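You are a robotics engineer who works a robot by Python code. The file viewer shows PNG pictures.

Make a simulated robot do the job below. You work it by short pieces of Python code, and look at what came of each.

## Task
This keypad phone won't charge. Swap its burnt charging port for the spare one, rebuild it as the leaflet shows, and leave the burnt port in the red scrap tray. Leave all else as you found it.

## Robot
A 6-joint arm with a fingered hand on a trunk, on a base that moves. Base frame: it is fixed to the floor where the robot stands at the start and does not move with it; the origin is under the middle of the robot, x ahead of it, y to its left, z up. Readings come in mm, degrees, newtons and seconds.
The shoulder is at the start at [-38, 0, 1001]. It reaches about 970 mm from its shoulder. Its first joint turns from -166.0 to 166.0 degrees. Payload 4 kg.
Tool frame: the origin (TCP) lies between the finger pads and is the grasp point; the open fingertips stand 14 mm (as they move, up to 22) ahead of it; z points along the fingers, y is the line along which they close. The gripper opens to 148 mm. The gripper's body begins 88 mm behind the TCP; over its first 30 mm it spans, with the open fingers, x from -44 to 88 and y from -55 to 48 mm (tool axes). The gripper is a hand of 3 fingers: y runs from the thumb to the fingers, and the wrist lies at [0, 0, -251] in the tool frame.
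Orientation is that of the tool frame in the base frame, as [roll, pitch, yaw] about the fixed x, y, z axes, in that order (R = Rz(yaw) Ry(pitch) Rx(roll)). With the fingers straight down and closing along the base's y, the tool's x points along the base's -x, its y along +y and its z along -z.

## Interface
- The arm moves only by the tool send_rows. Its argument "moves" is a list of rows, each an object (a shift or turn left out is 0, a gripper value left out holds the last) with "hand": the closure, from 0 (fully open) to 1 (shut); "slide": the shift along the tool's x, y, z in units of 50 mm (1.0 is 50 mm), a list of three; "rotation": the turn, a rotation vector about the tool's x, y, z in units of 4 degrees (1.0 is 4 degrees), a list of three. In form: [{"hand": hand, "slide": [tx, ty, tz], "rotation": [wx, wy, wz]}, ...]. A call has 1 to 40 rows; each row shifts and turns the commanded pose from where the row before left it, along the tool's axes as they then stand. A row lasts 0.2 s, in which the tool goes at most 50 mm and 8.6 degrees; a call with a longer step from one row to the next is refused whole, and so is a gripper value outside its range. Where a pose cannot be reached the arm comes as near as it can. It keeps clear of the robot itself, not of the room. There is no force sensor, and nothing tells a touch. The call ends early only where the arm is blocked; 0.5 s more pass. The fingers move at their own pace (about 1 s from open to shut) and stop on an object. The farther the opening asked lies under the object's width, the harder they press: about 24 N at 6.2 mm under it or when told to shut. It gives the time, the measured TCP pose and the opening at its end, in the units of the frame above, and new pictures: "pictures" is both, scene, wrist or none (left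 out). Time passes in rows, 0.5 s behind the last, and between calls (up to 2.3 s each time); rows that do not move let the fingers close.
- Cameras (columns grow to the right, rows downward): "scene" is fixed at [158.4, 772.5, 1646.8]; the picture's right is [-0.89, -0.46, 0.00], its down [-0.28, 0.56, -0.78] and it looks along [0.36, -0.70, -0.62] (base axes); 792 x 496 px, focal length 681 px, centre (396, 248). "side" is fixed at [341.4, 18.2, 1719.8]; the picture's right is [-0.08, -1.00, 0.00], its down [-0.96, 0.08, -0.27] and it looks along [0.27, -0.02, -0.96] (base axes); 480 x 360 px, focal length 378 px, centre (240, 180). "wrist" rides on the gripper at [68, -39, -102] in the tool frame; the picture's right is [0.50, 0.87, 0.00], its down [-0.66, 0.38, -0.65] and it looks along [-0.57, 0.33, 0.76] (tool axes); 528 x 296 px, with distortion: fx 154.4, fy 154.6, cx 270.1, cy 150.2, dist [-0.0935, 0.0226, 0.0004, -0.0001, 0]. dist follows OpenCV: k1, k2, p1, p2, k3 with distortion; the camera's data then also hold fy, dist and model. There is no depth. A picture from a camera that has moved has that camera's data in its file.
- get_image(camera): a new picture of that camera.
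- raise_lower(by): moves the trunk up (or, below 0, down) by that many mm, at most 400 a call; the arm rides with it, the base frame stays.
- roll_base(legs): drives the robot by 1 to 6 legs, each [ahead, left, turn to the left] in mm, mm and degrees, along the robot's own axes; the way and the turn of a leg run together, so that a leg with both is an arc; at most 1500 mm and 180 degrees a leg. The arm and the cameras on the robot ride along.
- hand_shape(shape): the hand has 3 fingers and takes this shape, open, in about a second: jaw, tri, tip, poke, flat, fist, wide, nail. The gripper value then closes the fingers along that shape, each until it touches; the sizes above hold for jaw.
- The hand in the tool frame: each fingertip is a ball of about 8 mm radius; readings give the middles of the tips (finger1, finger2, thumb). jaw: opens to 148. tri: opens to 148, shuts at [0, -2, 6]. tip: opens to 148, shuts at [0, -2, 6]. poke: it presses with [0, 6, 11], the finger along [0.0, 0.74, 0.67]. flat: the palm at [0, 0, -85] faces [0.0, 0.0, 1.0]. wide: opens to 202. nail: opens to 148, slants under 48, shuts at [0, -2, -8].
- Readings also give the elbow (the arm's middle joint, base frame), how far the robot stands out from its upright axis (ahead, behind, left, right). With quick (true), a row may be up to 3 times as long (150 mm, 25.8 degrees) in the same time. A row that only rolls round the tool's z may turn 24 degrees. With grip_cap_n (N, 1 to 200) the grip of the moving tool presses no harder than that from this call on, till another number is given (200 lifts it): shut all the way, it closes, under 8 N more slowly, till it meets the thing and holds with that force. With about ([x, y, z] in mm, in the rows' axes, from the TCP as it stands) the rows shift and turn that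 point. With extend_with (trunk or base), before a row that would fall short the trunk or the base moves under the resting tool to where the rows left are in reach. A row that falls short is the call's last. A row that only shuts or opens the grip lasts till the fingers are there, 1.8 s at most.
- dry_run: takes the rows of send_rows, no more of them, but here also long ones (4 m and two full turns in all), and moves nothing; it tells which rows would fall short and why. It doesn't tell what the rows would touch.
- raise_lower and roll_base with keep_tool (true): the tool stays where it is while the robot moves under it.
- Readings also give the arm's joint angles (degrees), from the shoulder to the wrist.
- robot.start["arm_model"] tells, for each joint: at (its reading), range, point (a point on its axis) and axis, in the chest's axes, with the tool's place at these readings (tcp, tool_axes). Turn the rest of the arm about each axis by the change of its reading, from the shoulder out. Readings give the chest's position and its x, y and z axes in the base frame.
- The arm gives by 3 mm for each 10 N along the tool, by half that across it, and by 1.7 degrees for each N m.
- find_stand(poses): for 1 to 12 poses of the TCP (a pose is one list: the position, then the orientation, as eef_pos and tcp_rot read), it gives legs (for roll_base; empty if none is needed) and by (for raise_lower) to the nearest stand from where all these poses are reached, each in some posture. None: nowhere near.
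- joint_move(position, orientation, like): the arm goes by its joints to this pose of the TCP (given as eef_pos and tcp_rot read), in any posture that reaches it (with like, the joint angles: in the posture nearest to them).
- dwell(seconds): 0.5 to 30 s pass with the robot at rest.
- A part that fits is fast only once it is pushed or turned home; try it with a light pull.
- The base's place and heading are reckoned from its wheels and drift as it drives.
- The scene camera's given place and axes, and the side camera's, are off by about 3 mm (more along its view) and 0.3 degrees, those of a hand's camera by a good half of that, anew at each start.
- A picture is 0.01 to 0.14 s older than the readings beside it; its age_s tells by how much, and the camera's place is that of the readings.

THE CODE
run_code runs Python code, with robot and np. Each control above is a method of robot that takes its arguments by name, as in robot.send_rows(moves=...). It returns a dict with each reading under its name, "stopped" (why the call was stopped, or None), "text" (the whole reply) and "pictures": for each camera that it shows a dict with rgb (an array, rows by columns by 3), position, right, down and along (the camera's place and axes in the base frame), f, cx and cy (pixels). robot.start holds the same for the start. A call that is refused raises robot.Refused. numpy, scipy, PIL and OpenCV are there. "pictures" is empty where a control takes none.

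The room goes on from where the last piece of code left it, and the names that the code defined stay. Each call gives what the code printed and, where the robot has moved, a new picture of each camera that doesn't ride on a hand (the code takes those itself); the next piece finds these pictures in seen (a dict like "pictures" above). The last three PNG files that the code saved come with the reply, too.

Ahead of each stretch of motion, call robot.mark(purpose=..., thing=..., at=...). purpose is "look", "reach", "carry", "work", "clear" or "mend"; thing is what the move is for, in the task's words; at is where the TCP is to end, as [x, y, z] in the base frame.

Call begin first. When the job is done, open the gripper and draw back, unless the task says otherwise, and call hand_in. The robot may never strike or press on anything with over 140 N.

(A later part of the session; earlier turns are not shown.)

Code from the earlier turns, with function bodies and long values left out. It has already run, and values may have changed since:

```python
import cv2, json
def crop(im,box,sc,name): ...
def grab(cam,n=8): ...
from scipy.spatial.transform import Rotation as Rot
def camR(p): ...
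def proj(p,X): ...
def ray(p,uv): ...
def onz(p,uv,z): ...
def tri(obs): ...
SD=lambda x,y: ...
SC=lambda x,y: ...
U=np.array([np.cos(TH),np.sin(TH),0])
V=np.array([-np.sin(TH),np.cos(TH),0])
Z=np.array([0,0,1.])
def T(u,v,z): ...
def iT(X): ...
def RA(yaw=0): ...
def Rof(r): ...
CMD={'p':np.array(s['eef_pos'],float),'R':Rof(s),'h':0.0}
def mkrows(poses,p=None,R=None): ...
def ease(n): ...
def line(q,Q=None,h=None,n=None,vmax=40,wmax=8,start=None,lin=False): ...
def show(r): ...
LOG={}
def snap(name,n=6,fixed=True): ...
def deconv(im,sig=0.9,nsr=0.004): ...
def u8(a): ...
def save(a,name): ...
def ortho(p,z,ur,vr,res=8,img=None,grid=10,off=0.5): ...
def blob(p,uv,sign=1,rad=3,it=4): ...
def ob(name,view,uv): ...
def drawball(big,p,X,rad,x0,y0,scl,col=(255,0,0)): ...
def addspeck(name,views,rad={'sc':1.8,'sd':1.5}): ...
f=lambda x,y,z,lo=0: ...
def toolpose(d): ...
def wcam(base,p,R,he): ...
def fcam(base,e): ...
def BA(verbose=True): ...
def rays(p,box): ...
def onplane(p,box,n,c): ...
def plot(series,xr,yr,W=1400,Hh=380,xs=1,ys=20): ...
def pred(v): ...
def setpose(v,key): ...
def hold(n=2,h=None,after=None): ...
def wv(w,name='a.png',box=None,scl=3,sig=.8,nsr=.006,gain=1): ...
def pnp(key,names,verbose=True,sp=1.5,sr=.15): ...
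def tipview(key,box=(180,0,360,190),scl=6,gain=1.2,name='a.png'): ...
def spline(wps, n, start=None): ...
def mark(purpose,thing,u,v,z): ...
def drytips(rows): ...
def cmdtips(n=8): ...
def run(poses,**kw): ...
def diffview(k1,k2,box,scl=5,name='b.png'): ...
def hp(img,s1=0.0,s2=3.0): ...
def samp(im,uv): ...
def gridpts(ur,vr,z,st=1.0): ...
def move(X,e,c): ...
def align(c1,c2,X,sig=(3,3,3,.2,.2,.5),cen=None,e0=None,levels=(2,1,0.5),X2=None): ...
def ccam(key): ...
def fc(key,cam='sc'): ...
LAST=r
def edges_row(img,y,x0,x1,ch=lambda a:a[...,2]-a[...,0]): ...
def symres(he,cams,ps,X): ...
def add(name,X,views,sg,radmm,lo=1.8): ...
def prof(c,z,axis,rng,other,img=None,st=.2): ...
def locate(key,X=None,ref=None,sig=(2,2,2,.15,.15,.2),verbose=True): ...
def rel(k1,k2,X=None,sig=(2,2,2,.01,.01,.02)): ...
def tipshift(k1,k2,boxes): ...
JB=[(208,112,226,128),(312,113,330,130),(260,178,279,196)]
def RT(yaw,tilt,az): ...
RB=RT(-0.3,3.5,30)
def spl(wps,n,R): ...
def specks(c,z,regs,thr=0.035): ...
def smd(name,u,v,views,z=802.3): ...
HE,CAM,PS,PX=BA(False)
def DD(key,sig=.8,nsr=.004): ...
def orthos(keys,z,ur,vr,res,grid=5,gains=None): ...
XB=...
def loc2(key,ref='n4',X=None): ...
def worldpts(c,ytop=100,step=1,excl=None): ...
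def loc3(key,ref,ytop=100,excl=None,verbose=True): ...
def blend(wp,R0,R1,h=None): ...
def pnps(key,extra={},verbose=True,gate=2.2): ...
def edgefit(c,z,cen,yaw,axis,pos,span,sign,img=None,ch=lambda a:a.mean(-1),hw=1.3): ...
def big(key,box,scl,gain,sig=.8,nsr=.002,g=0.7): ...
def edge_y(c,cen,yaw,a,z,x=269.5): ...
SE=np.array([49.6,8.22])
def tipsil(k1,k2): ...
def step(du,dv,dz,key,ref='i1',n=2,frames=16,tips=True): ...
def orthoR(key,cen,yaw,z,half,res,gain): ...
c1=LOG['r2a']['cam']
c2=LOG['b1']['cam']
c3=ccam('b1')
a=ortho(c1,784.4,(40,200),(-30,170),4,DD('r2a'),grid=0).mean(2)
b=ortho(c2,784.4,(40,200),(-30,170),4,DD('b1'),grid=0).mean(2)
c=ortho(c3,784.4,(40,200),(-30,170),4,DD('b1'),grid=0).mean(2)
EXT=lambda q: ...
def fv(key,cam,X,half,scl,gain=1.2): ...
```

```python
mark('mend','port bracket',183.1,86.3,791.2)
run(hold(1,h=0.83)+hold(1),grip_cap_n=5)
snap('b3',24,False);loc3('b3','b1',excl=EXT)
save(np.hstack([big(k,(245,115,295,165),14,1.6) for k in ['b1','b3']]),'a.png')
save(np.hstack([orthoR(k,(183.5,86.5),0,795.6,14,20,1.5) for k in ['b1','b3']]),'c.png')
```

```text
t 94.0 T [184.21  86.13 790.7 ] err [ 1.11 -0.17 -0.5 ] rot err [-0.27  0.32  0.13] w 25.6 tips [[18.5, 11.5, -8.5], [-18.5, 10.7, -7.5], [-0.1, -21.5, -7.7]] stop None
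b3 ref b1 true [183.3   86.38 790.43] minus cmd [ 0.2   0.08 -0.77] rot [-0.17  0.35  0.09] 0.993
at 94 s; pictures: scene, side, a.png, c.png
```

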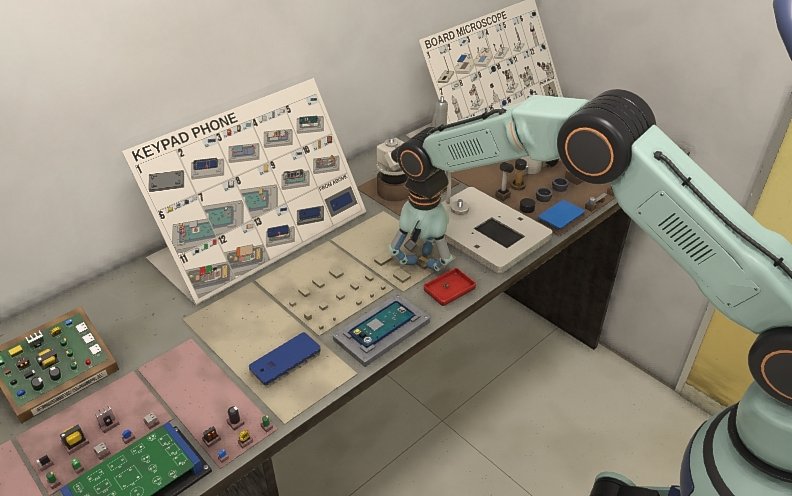

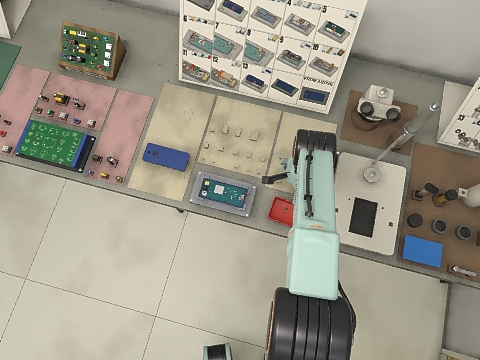

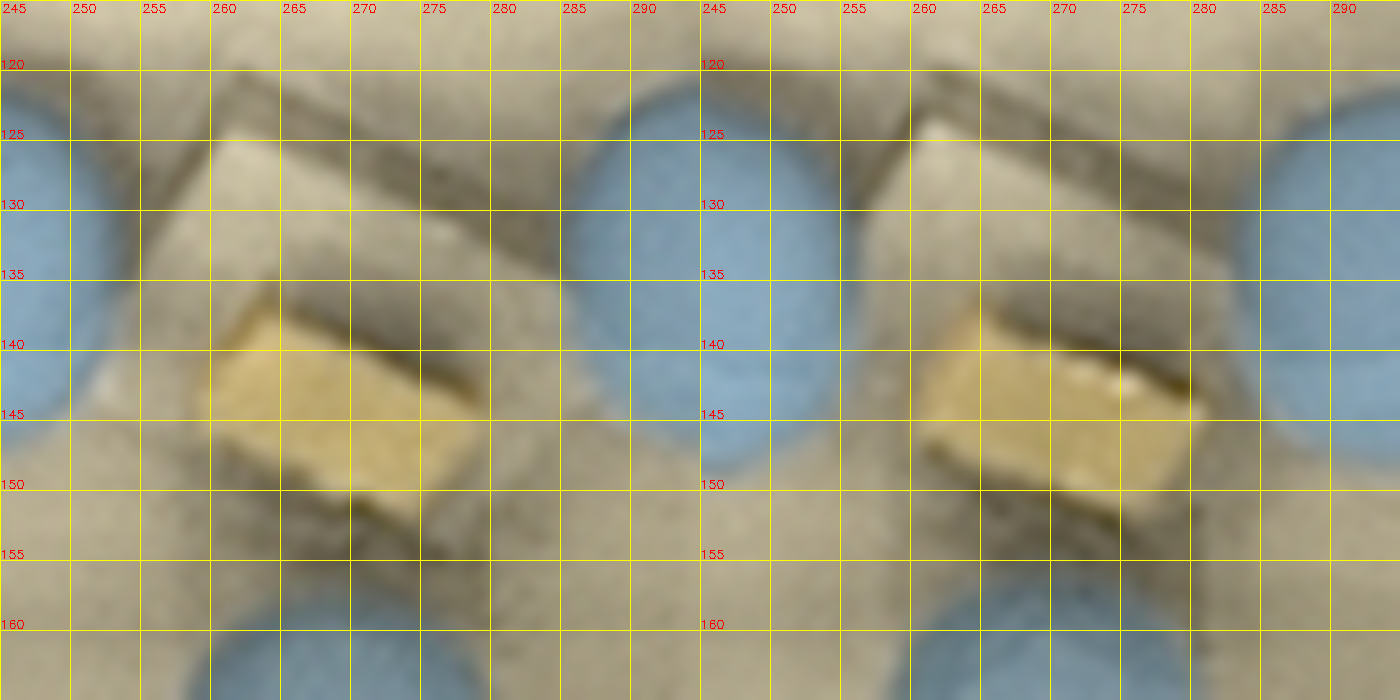

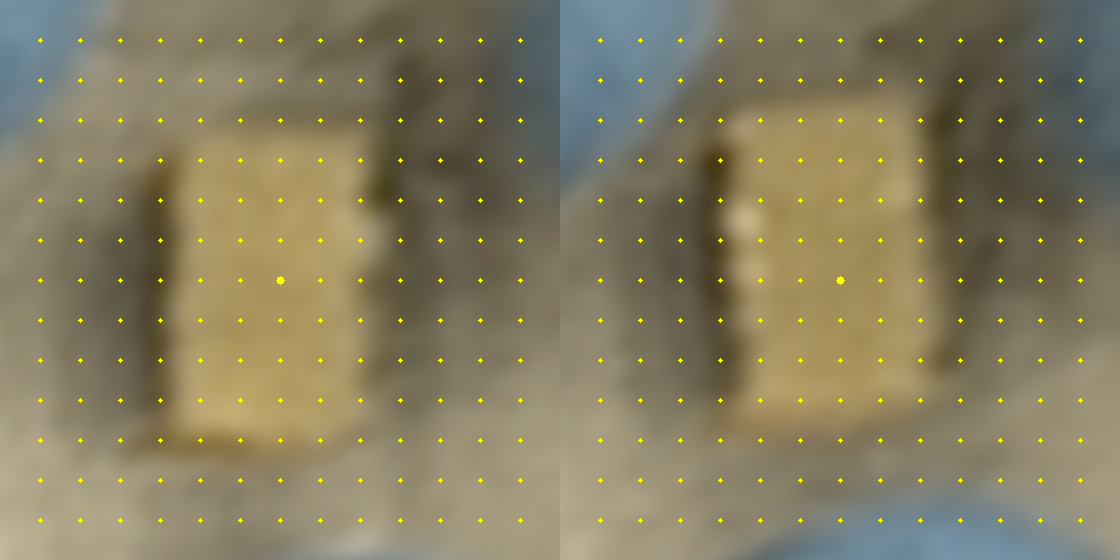

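```python
def rectfit(key,z,init,half=(5.2,8.0),chan='brass',sides=(0,1,2,3),free=False,verbose=True,span=.8):
    c=LOG[key]['cam'];im=DD(key,.8,.006).astype(np.float32)
    s=im.sum(2)+1e-3
    F=(im[...,0]-im[...,2])/s if chan=='brass' else np.log(s)
    F=cv2.GaussianBlur(F,(0,0),.5)[...,None]
    def edges(x):
        cu,cv_,yaw=x[:3];hu,hv=(x[3],x[4]) if free else half
        ea=np.cos(np.radians(yaw))*U+np.sin(np.radians(yaw))*V;eb=np.cross(Z,ea);C=T(cu,cv_,z);P=[];N=[]
        for i,(n,h1,t,h2) in enumerate([(-ea,hu,eb,hv),(ea,hu,eb,hv),(-eb,hv,ea,hu),(eb,hv,ea,hu)]):
            if i in sides:
                for a in np.linspace(-span,span,int(h2*2)): P.append(C+n*h1+t*a*h2);N.append(n)
        return np.array(P),np.array(N)
    def cost(x):
        P,N=edges(x);return -(samp(F,proj(c,P-N*.6))-samp(F,proj(c,P+N*.6))).mean()
    from scipy.optimize import minimize
    x0=np.r_[init,half] if free else np.array(init,float)
    so=minimize(cost,x0,method='Nelder-Mead',options=dict(initial_simplex=np.vstack([x0,x0+np.diag([.5,.5,2,.3,.3][:len(x0)])]),xatol=.01,fatol=1e-7))
    if verbose: print(key,np.round(so.x,2),round(-so.fun,3))
    return so.x
for k in ['n2','n4','n5']: rectfit(k,806.2,(49.6,8.25,0),free=True)
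for k in ['r2c','b1']: rectfit(k,795.6,(183.2,86.3,0),free=True)
rectfit('b3',795.6,(183.3,87.5,5),free=True)
```

```text
n2 [48.96  7.71 -8.27  6.1   8.82] 0.205
n4 [49.08  7.91 -3.49  6.07  8.61] 0.2
n5 [48.95  8.09 -2.9   5.95  8.73] 0.221
r2c [183.07  85.82   1.63   6.15   9.  ] 0.057
b1 [183.07  86.01  -0.26   6.46   8.52] 0.047
b3 [183.18  86.61   3.73   6.5    7.71] 0.048
at 94 s; pictures: none, as the robot has not moved
```

```python
for k in ['n2','n4','n5']: rectfit(k,806.2,(49.6,8.25,0),free=True,chan='lum')
for k in ['r2c','b1']: rectfit(k,795.6,(183.2,86.3,0),free=True,chan='lum')
x=rectfit('b3',795.6,(183.3,87.5,5),free=True,chan='lum')
save(np.hstack([orthoR('b3',x[:2],x[2],795.6,12,25,1.5),orthoR('b1',(183.1,86.3),0,795.6,12,25,1.5)]),'c.png')
```

```text
code100:4: RuntimeWarning: invalid value encountered in log
  F=(im[...,0]-im[...,2])/s if chan=='brass' else np.log(s)
n2 [49.6   8.25  0.    5.2   8.  ] nan
n4 [49.51  8.09 -1.75  5.    7.94] 0.932
n5 [49.4   8.1   0.21  5.    7.93] 0.915
r2c [183.07  85.85  -0.49   4.66   7.81] 0.266
b1 [183.07  86.35  -1.65   4.84   7.5 ] 0.316
b3 [183.11  87.62   5.54   4.94   7.61] 0.342
at 94 s; pictures: c.png
```

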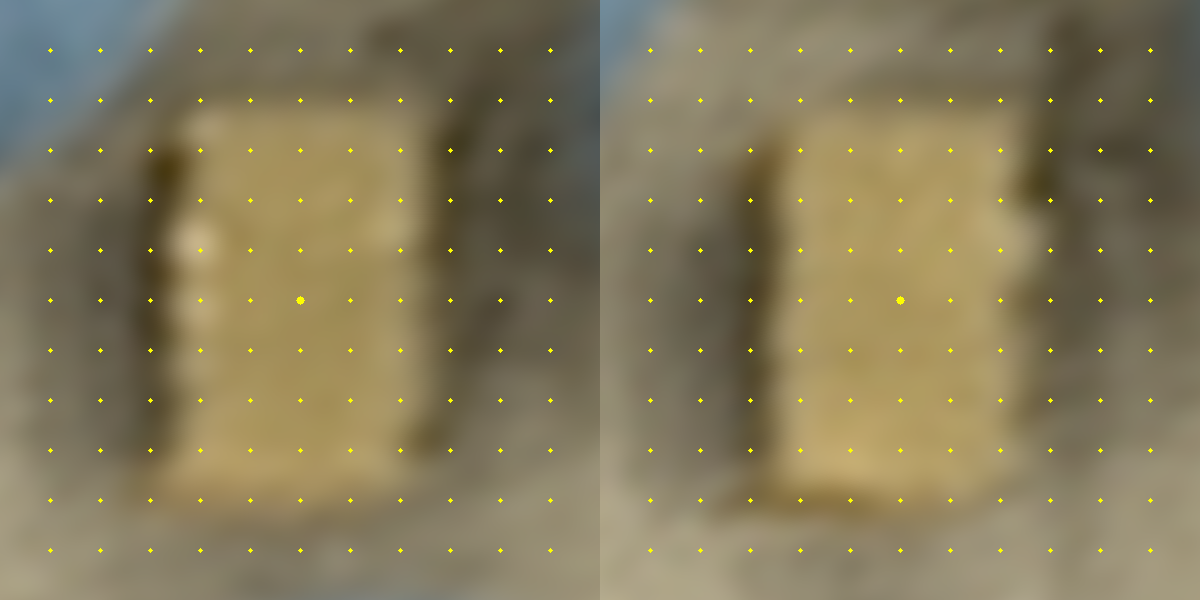

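```python
sc_=fc('b2','sc');sd_=fc('b2','sd')
a=u8(cv2.resize(sc_['avg'][170:290,380:570],None,fx=7,fy=7,interpolation=cv2.INTER_LANCZOS4))
save(a,'a.png')
s0=LOG['start'];print(s0.keys())
c=dict(CAM['sd']);c['avg']=grab('side',6)['avg']
sd0=LOG['a1']['sd']['avg'] if 'sd' in LOG['a1'] else None
save(cv2.resize(sd0[100:270,260:430],None,fx=6,fy=6,interpolation=cv2.INTER_LANCZOS4),'b.png')
```

```text
dict_keys(['w', 'r', 'cmd', 'sc', 'sd', 'cam', 'p', 'R'])
at 94 s; pictures: a.png, b.png
```

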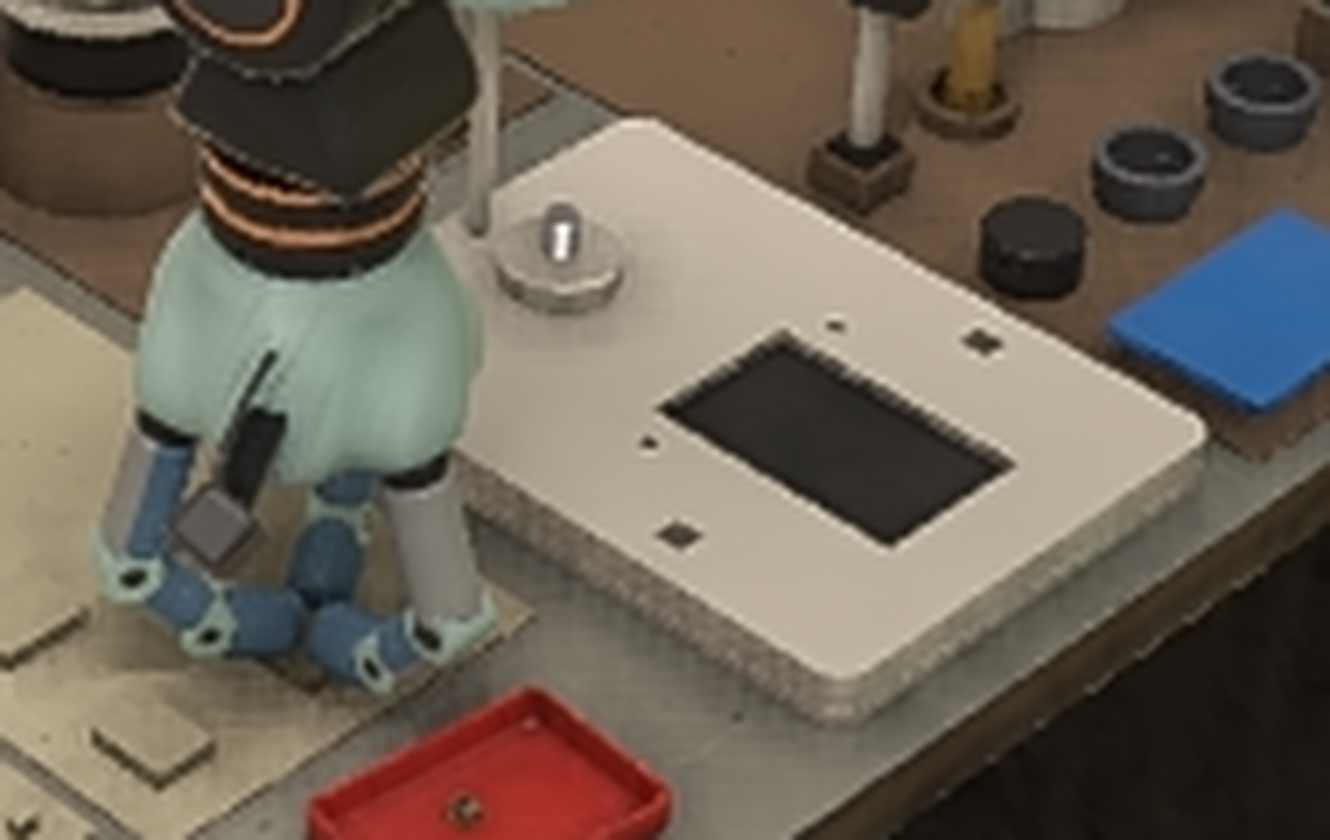

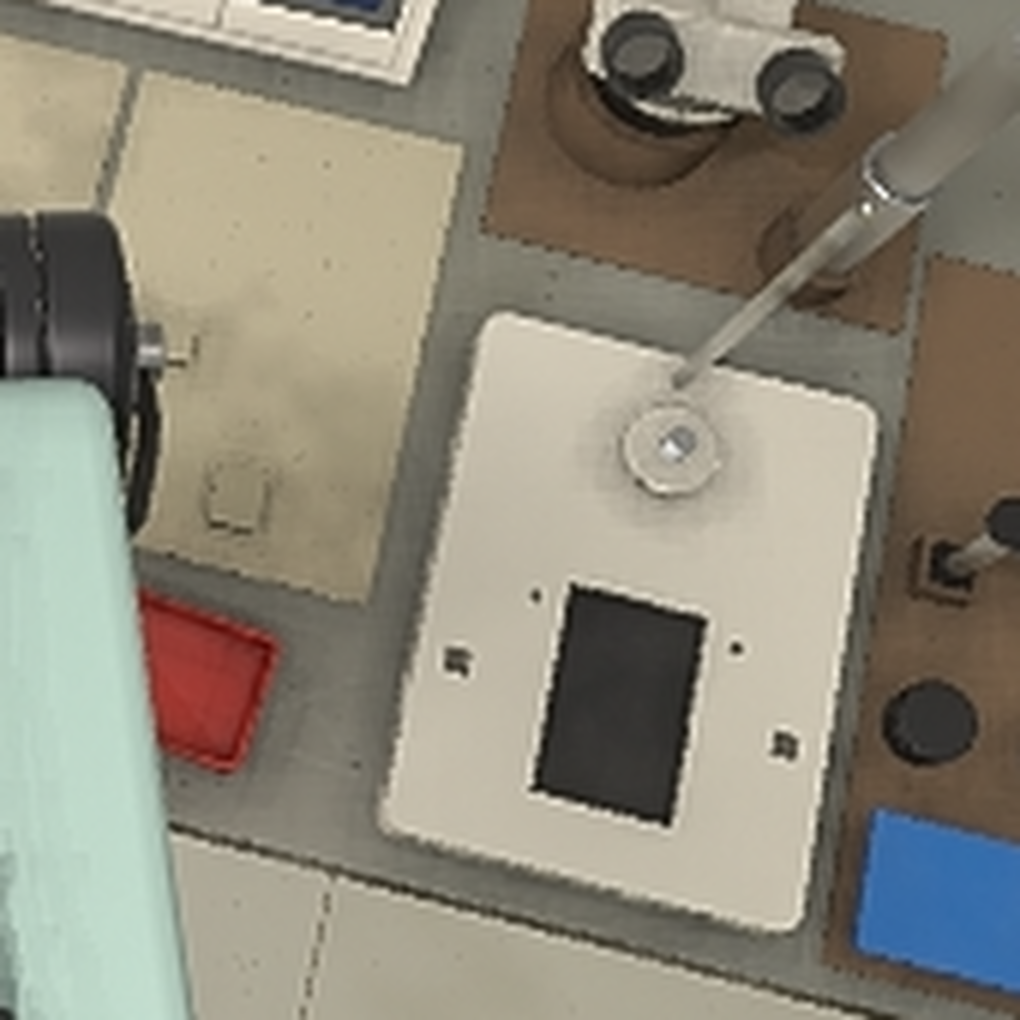

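```python
S=lambda x,y:np.array([380+x/7,170+y/7]);D=lambda x,y:np.array([260+x/6,100+y/6])
for a,b in [((678,535),(457,662)),((1203,432),(797,925)),((835,675),(388,822))]:
    X,e=tri([(sc_,S(*a)),(sd_,D(*b))]);print(iT(X),e)
print(iT(onz(sd_,D(487,320),804)),iT(onz(sd_,D(430,570),804)))
```

```text
[284.02  37.49 801.54] [array([0.2 , 0.05]), array([-0.06, -0.16])]
[437.33 -31.96 796.51] [array([0.13, 0.01]), array([-0.05, -0.1 ])]
[268.95 -33.84 802.1 ] [array([0.55, 0.1 ]), array([-0.16, -0.42])]
[268.16 186.43 804.  ] [265.59  71.85 804.  ]
at 94 s; pictures: none, as the robot has not moved
```

```python
RW2=RT(-25,2.5,5); RW=RT(-30,2.5,0)
mark('mend','port bracket',190.3,88.2,791.1)
wp=spl([(186.7,87.3,793.5),(190.3,88.2,791.1)],6,RB)
pl=blend(wp,RB,RW2,0.8)
run(pl+hold(1,after=pl))
snap('b4',24,False)
c=LOG['b4']['cam']=ccam('b4');LOG['b4']['p']=CMD['p'].copy();LOG['b4']['R']=CMD['R'].copy()
x=rectfit('b4',795.6,(183.1,87.5,5),free=True,chan='lum')
save(wv(LOG['b4']['w'],None,scl=2,gain=1.1),'a.png')
save(big('b4',(240,105,300,165),14,1.6),'b.png')
```

```text
t 95.5 T [190.8   87.61 790.5 ] err [ 0.5  -0.59 -0.6 ] rot err [-0.24  0.07  0.11] w 29.0 tips [[20.2, 12.7, -7.9], [-20.4, 11.8, -8.4], [-0.2, -23.2, -8.0]] stop None
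b4 [183.48  87.62   2.7    5.38   7.44] 0.243
at 96 s; pictures: scene, side, a.png, b.png
```

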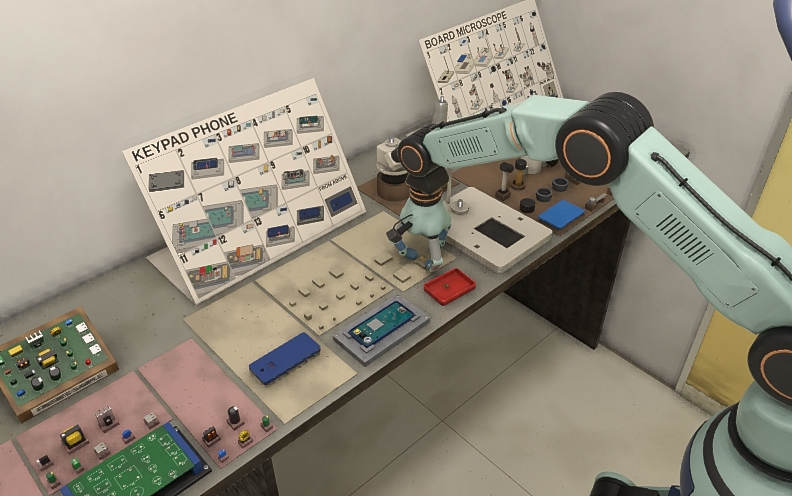

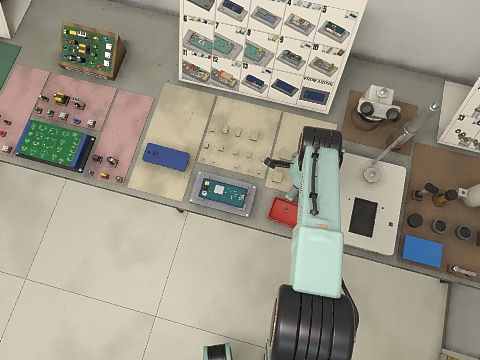

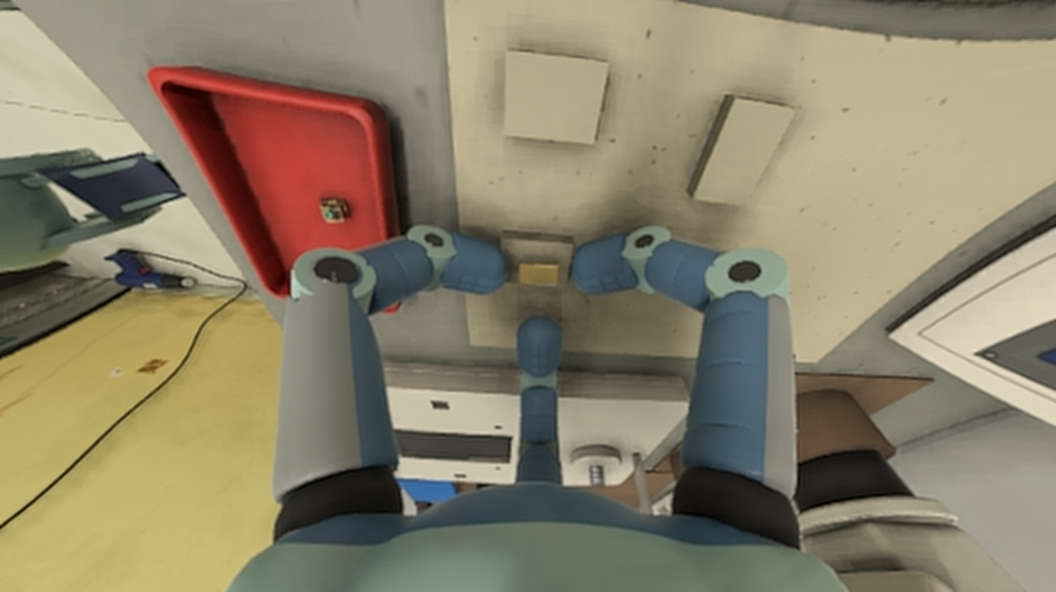

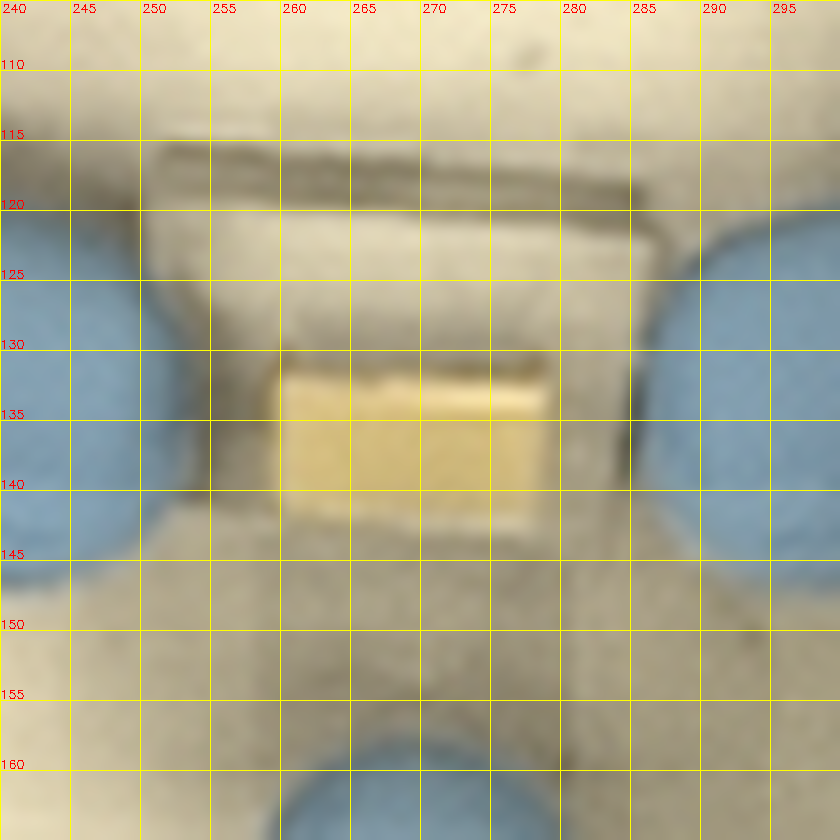

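```python
mark('reach','port bracket',190.3,88.2,791.1)
run(hold(1,h=1.0)+hold(1),grip_cap_n=5)
snap('b5',24,False);loc3('b5','b4')
save(np.hstack([big(k,(245,112,295,162),14,1.7) for k in ['b4','b5']]),'b.png')
```

```text
t 97.0 T [190.86  87.74 790.8 ] err [ 0.56 -0.46 -0.3 ] rot err [-0.24  0.07  0.21] w 12.1 tips [[13.9, 7.4, -8.7], [-5.4, 2.8, -9.6], [0.1, -16.7, -8.0]] stop None
b5 ref b4 true [190.21  88.27 791.27] minus cmd [-0.09  0.07  0.17] rot [-0.1   0.02 -0.  ] 0.994
at 97 s; pictures: scene, side, b.png
```

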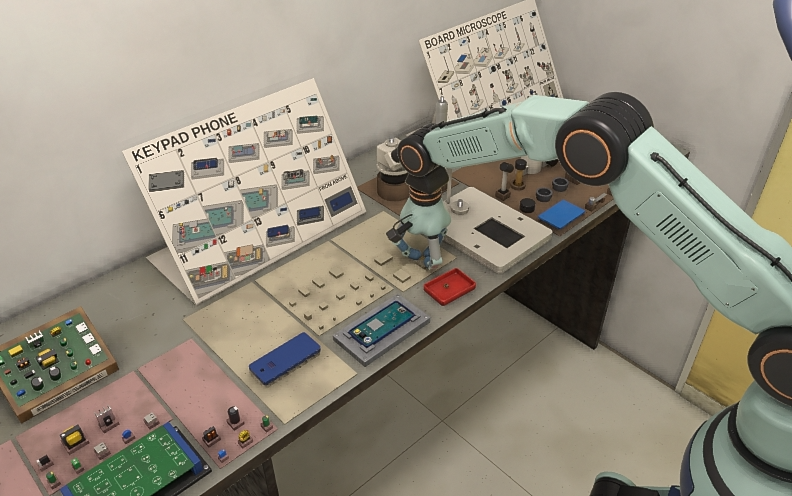

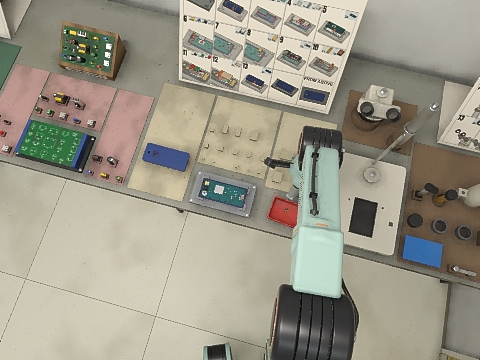

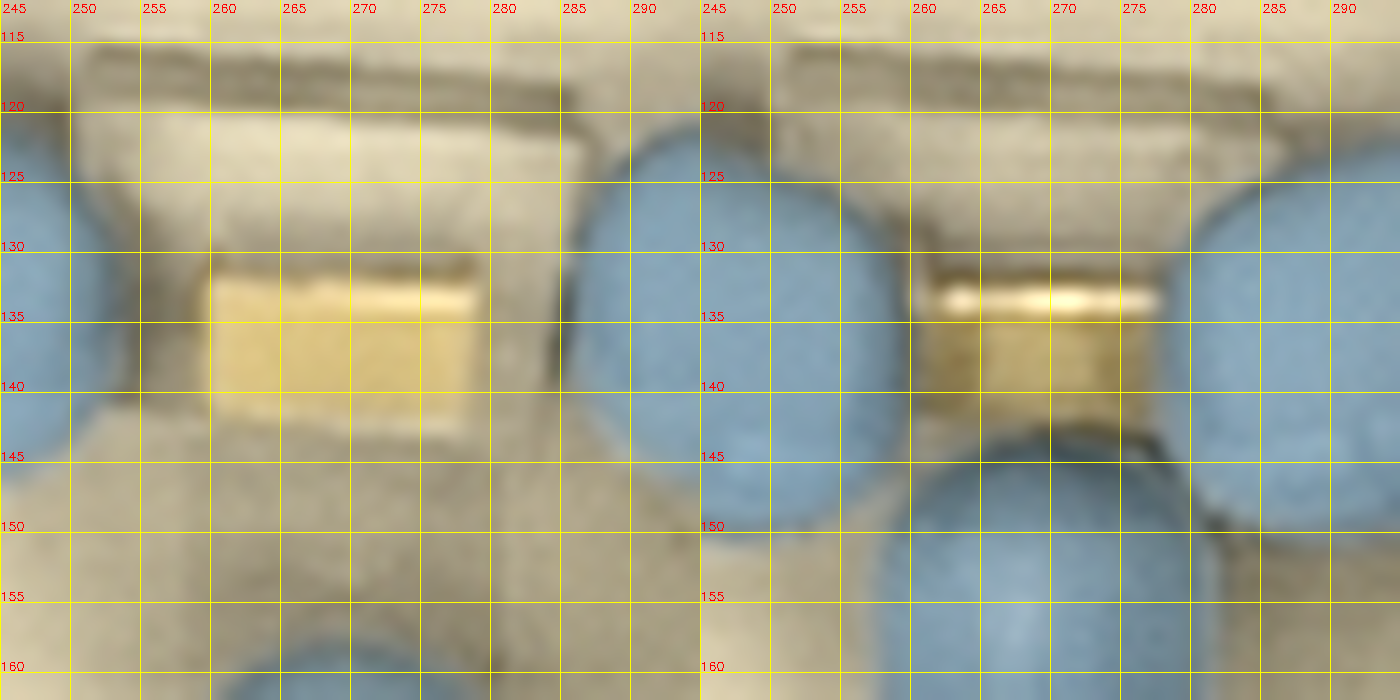

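```python
mark('carry','port bracket',57,8.25,802)
pl=line(T(190.3,88.2,805),n=3);run(pl+hold(1,after=pl))
snap('b6',24,False)
save(np.hstack([big(k,(250,118,290,152),18,1.7) for k in ['b5','b6']]),'b.png')
```

```text
t 98.2 T [190.81  88.47 805.1 ] err [0.51 0.27 0.1 ] rot err [-0.15  0.03  0.22] w 10.6 tips [[13.1, 9.5, -8.0], [-4.4, 1.7, -10.6], [-0.1, -15.9, -8.4]] stop None
at 98 s; pictures: scene, side, b.png
```

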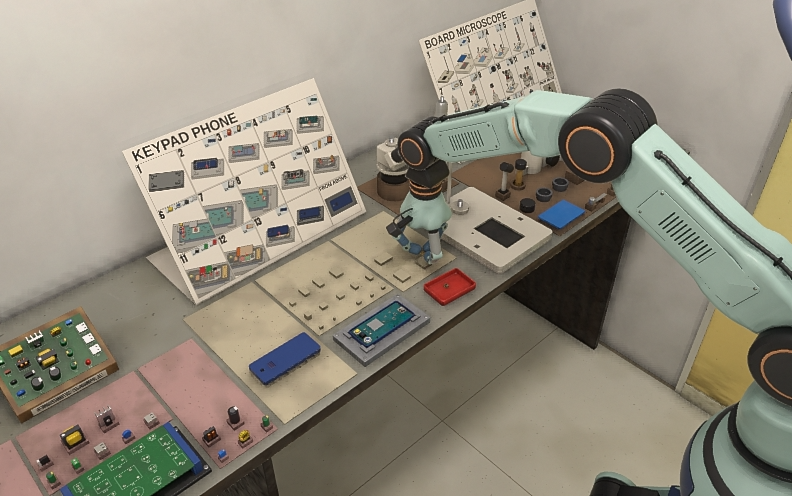

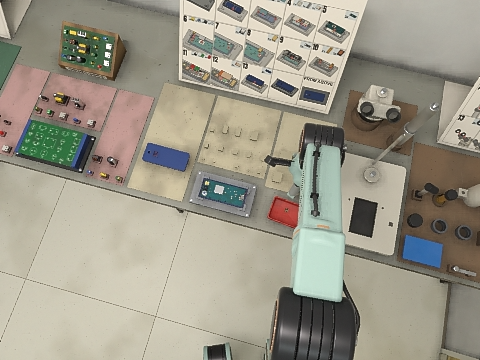

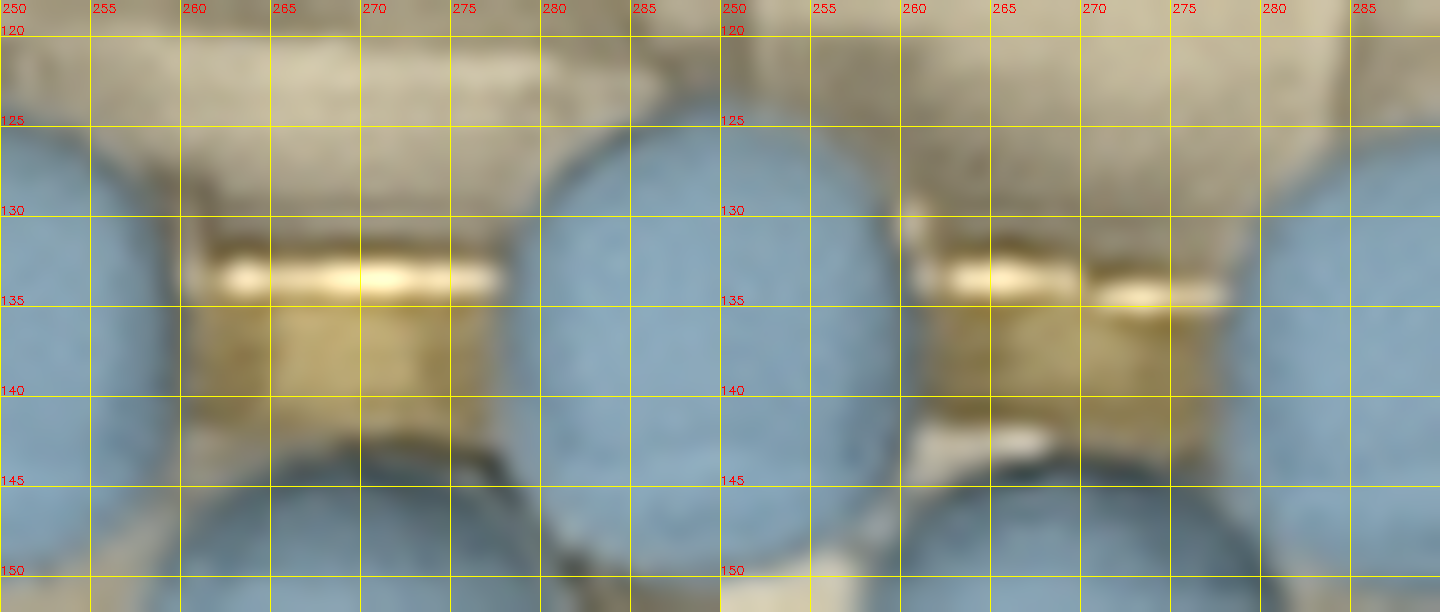

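```python
snap('b6',48,False)
for k in ['b4','b5','b6']:
    a=LOG[k]['w']['avg'].mean(2)
    print(k)
    for x0,x1 in [(259,262),(263,267),(268,272),(273,277)]:
        print(x0,np.round(a[127:147,x0:x1].mean(1)).astype(int))
save(np.hstack([big(k,(254,124,284,148),24,1.7,sig=.5,nsr=.02) for k in ['b5','b6']]),'b.png')
```

```text
b4
259 [89 83 75 68 70 81 86 86 85 87 88 88 88 86 82 78 76 74 74 75]
263 [87 79 72 70 73 87 97 98 95 94 93 93 92 92 89 81 76 76 75 75]
268 [ 89  80  74  70  76  94 105 100  94  93  92  90  89  88  88  85  76  72  73  75]
273 [ 87  79  72  67  69  91 109 103  95  94  93  92  91  90  91  90  79  71  70  69]
b5
259 [55 47 46 47 49 56 60 56 50 48 47 46 46 46 49 55 58 58 55 53]
263 [74 66 58 52 51 69 89 80 67 63 60 59 58 55 52 50 47 43 42 46]
268 [ 77  71  65  60  58  83 109  95  79  76  75  74  70  65  57  43  34  34  40  47]
273 [74 70 65 61 58 74 92 79 63 59 57 55 54 54 51 41 34 35 36 38]
b6
259 [53 55 60 63 60 58 59 55 51 50 49 48 47 48 54 62 65 64 58 55]
263 [54 52 50 49 50 72 93 77 57 52 50 49 47 46 58 74 64 47 44 49]
268 [64 59 55 53 52 57 70 75 70 67 66 63 57 52 51 48 39 37 45 52]
273 [67 63 60 59 58 58 70 83 70 54 52 52 51 50 50 48 42 37 38 41]
at 98 s; pictures: b.png
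```

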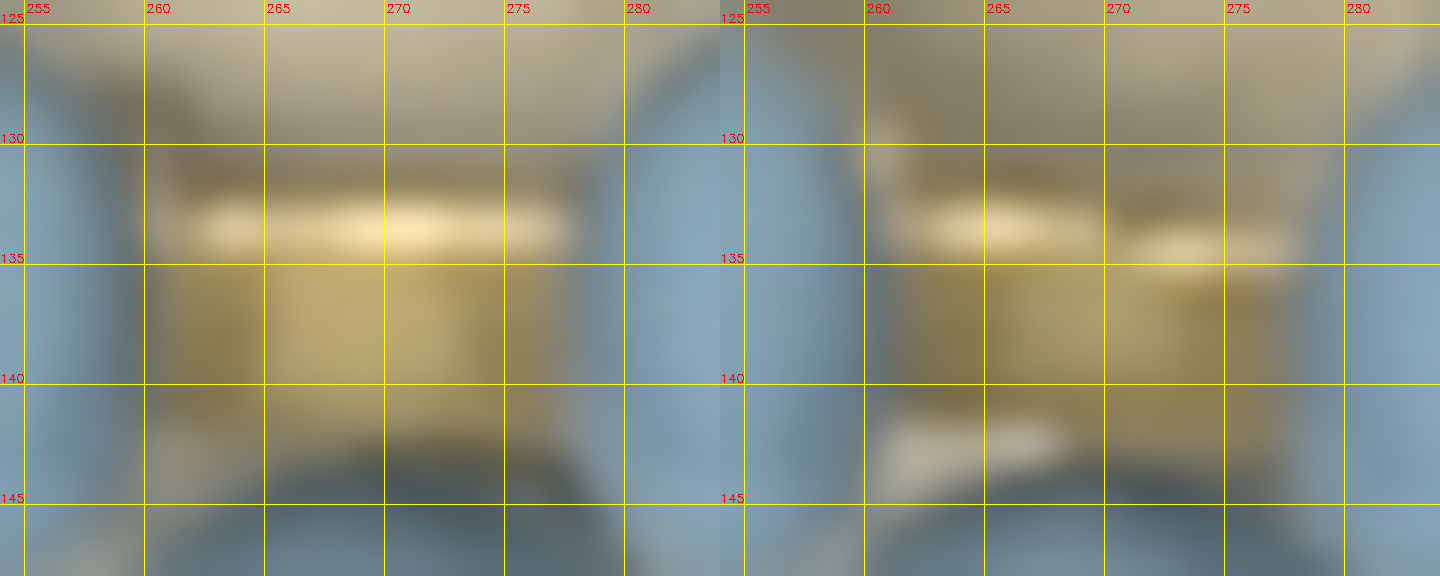

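```python
def brmodel(C,Rm,hu=5.0,hv=7.95,H=4.6,t=1.2):
    P=lambda a,b,c:C+Rm@np.array([a,b,c])
    top=[P(-hu,-hv,0),P(-hu,hv,0),P(hu,hv,0),P(hu,-hv,0),P(-hu,-hv,0)]
    face=[P(-hu,-hv,0),P(-hu,-hv,-H),P(-hu,-hv+t,-H),P(-hu,-hv+t,-t),P(-hu,hv-t,-t),P(-hu,hv-t,-H),P(-hu,hv,-H),P(-hu,hv,0)]
    return [np.array(top),np.array(face)]
BM=np.column_stack([U,V,Z])
def Rb(yaw,pitch=0): return BM@Rot.from_euler('ZY',[yaw,pitch],degrees=True).as_matrix()
def plain(key,box,scl,gain,sig=.7,nsr=.006,g=.7):
    d_=deconv(LOG[key]['w']['avg'],sig,nsr)[box[1]:box[3],box[0]:box[2]]*gain
    return u8(255*np.clip(cv2.resize(d_,None,fx=scl,fy=scl,interpolation=cv2.INTER_LANCZOS4)/255,0,1)**g)
def draw(o,c,polys,box,scl,col=(255,0,0)):
    for P in polys:
        q=(proj(c,P)-box[:2])*scl;cv2.polylines(o,[np.int32(q*16)],False,col,1,cv2.LINE_AA,4)
    return o
box=(254,124,284,148);scl=24
c4=ccam('b4');c5=ccam('b5');c6=ccam('b6')
o4=draw(plain('b4',box,scl,1.7),c4,brmodel(T(183.48,87.62,795.6),Rb(2.7)),box,scl)
o5=draw(plain('b5',box,scl,1.9),c5,brmodel(T(183.7,88.0,795.6),Rb(3.5)),box,scl)
o6=draw(plain('b6',box,scl,2.1),c6,brmodel(T(184.1,88.5,809.5),Rb(1.5)),box,scl)
o7=draw(plain('b6',box,scl,2.1),c6,brmodel(T(184.1,88.5,809.5),Rb(1.5,11)),box,scl)
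save(np.vstack([np.hstack([o4,o5]),np.hstack([o6,o7])]),'b.png')
```

```text
at 98 s; pictures: b.png
```

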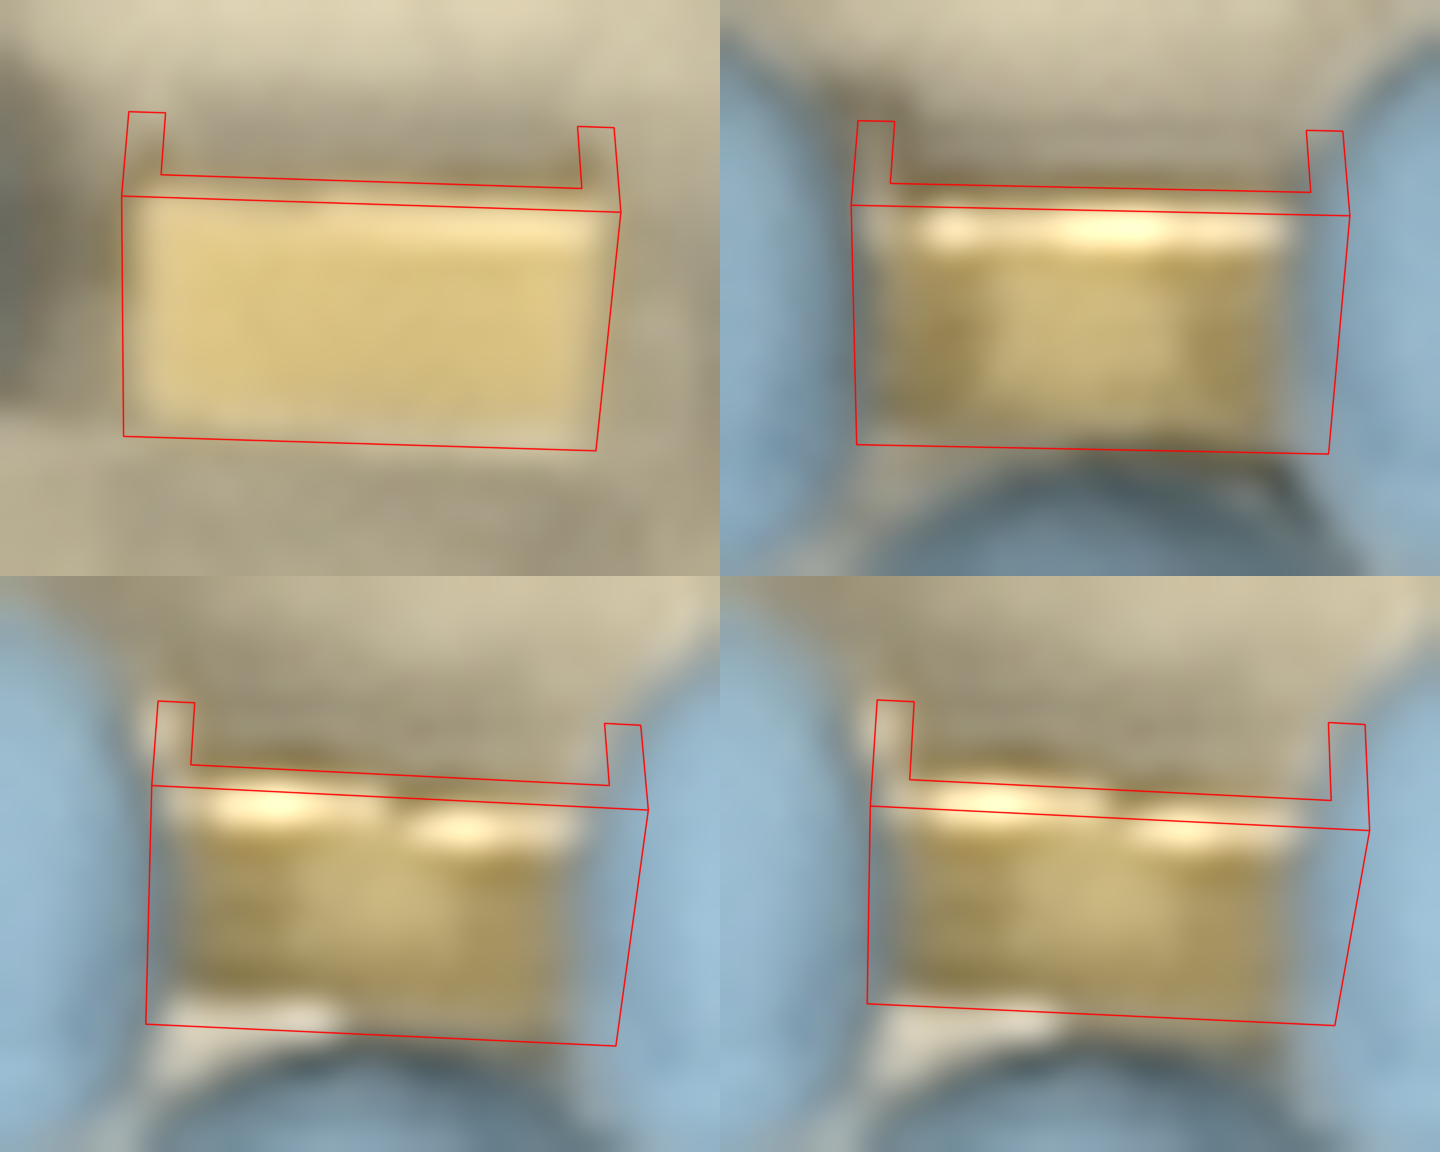

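```python
RW=RT(-26.5,3.5,3.5)
mark('carry','port bracket',55.6,7.7,801.7)
wp=spl([(180,82,816),(120,46,824),(64,12.5,820),(55.6,7.7,813),(55.6,7.7,807.5)],12,RW2)
pl=blend(wp,RW2,RW)
run(pl+hold(1,after=pl))
snap('b7',32,False)
save(wv(LOG['b7']['w'],None,scl=2,gain=1.1),'a.png')
save(big('b7',(248,115,292,152),24,1.9),'b.png')
print(XB.shape,iT(XB).min(0),iT(XB).max(0))
```

```text
t 100.9 T [ 55.89   8.44 807.5 ] err [0.29 0.74 0.  ] rot err [ 0.15  0.18 -0.15] w 10.3 tips [[14.0, 9.0, -8.6], [-3.5, 2.3, -9.8], [-0.1, -15.9, -8.4]] stop None
(4884, 3) [-48.  -16.  802.2] [ 27.8  33.6 803.6]
at 101 s; pictures: scene, side, a.png, b.png
```

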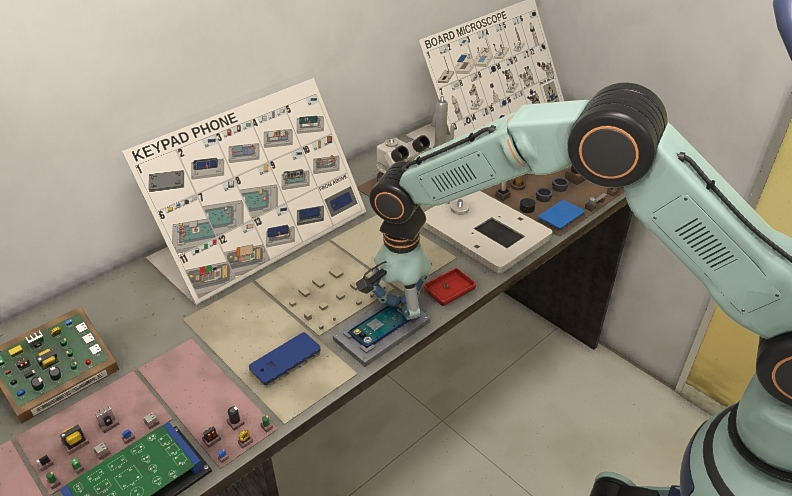

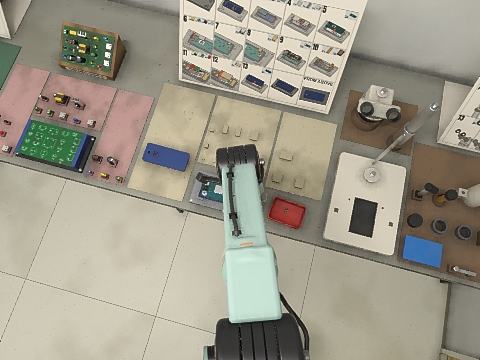

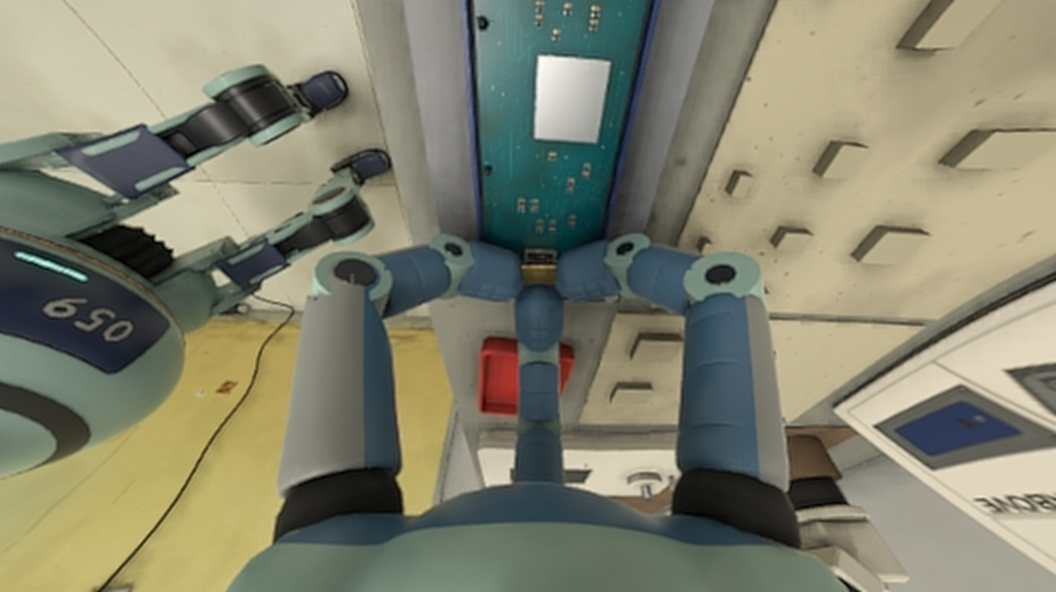

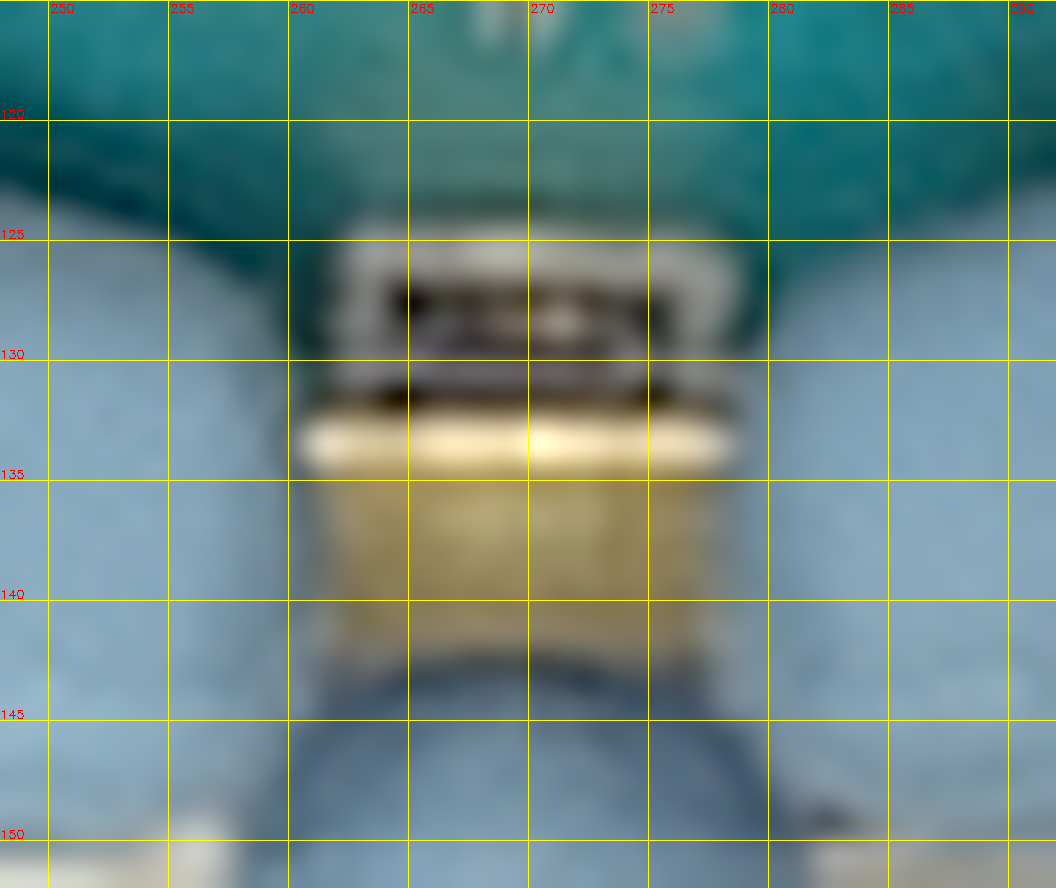

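```python
loc3('b7','p1',excl=EXT)
c=LOG['b7']['cam']
def rectpoly(cu,cv_,hu,hv,z): return np.array([T(cu+a*hu,cv_+b*hv,z) for a,b in [(-1,-1),(-1,1),(1,1),(1,-1),(-1,-1)]])
box=(254,120,286,148);scl=22
o=plain('b7',box,scl,2.0)
draw(o,c,[rectpoly(*SE[:2],4.2,5.15,802.4),rectpoly(*SE[:2],5.5,6.5,802.4)],box,scl,(0,255,0))
p=iT(LOG['b7']['p'])
o2=o.copy()
draw(o,c,brmodel(T(49.45,8.1,p[2]+4.5),Rb(0)),box,scl)
save(np.hstack([o,plain('b7',box,scl,2.0)]),'b.png')
save(np.hstack([orthoR(k,SE[:2],0,802.4,10,24,1.6) for k in ['p_up','t17','b7']]),'c.png')
a=ortho(LOG['p1']['cam'],801.7,(-20,60),(-22,40),12,DD('p1'),grid=0).mean(2);b=ortho(c,801.7,(-20,60),(-22,40),12,DD('b7'),grid=0).mean(2)
save(np.dstack([a,b,b])*1.5,'a.png')
```

```text
b7 ref p1 true [ 56.09   8.55 806.33] minus cmd [ 0.49  0.85 -1.17] rot [0.58 0.55 0.33] 0.743
at 101 s; pictures: b.png, c.png, a.png
```

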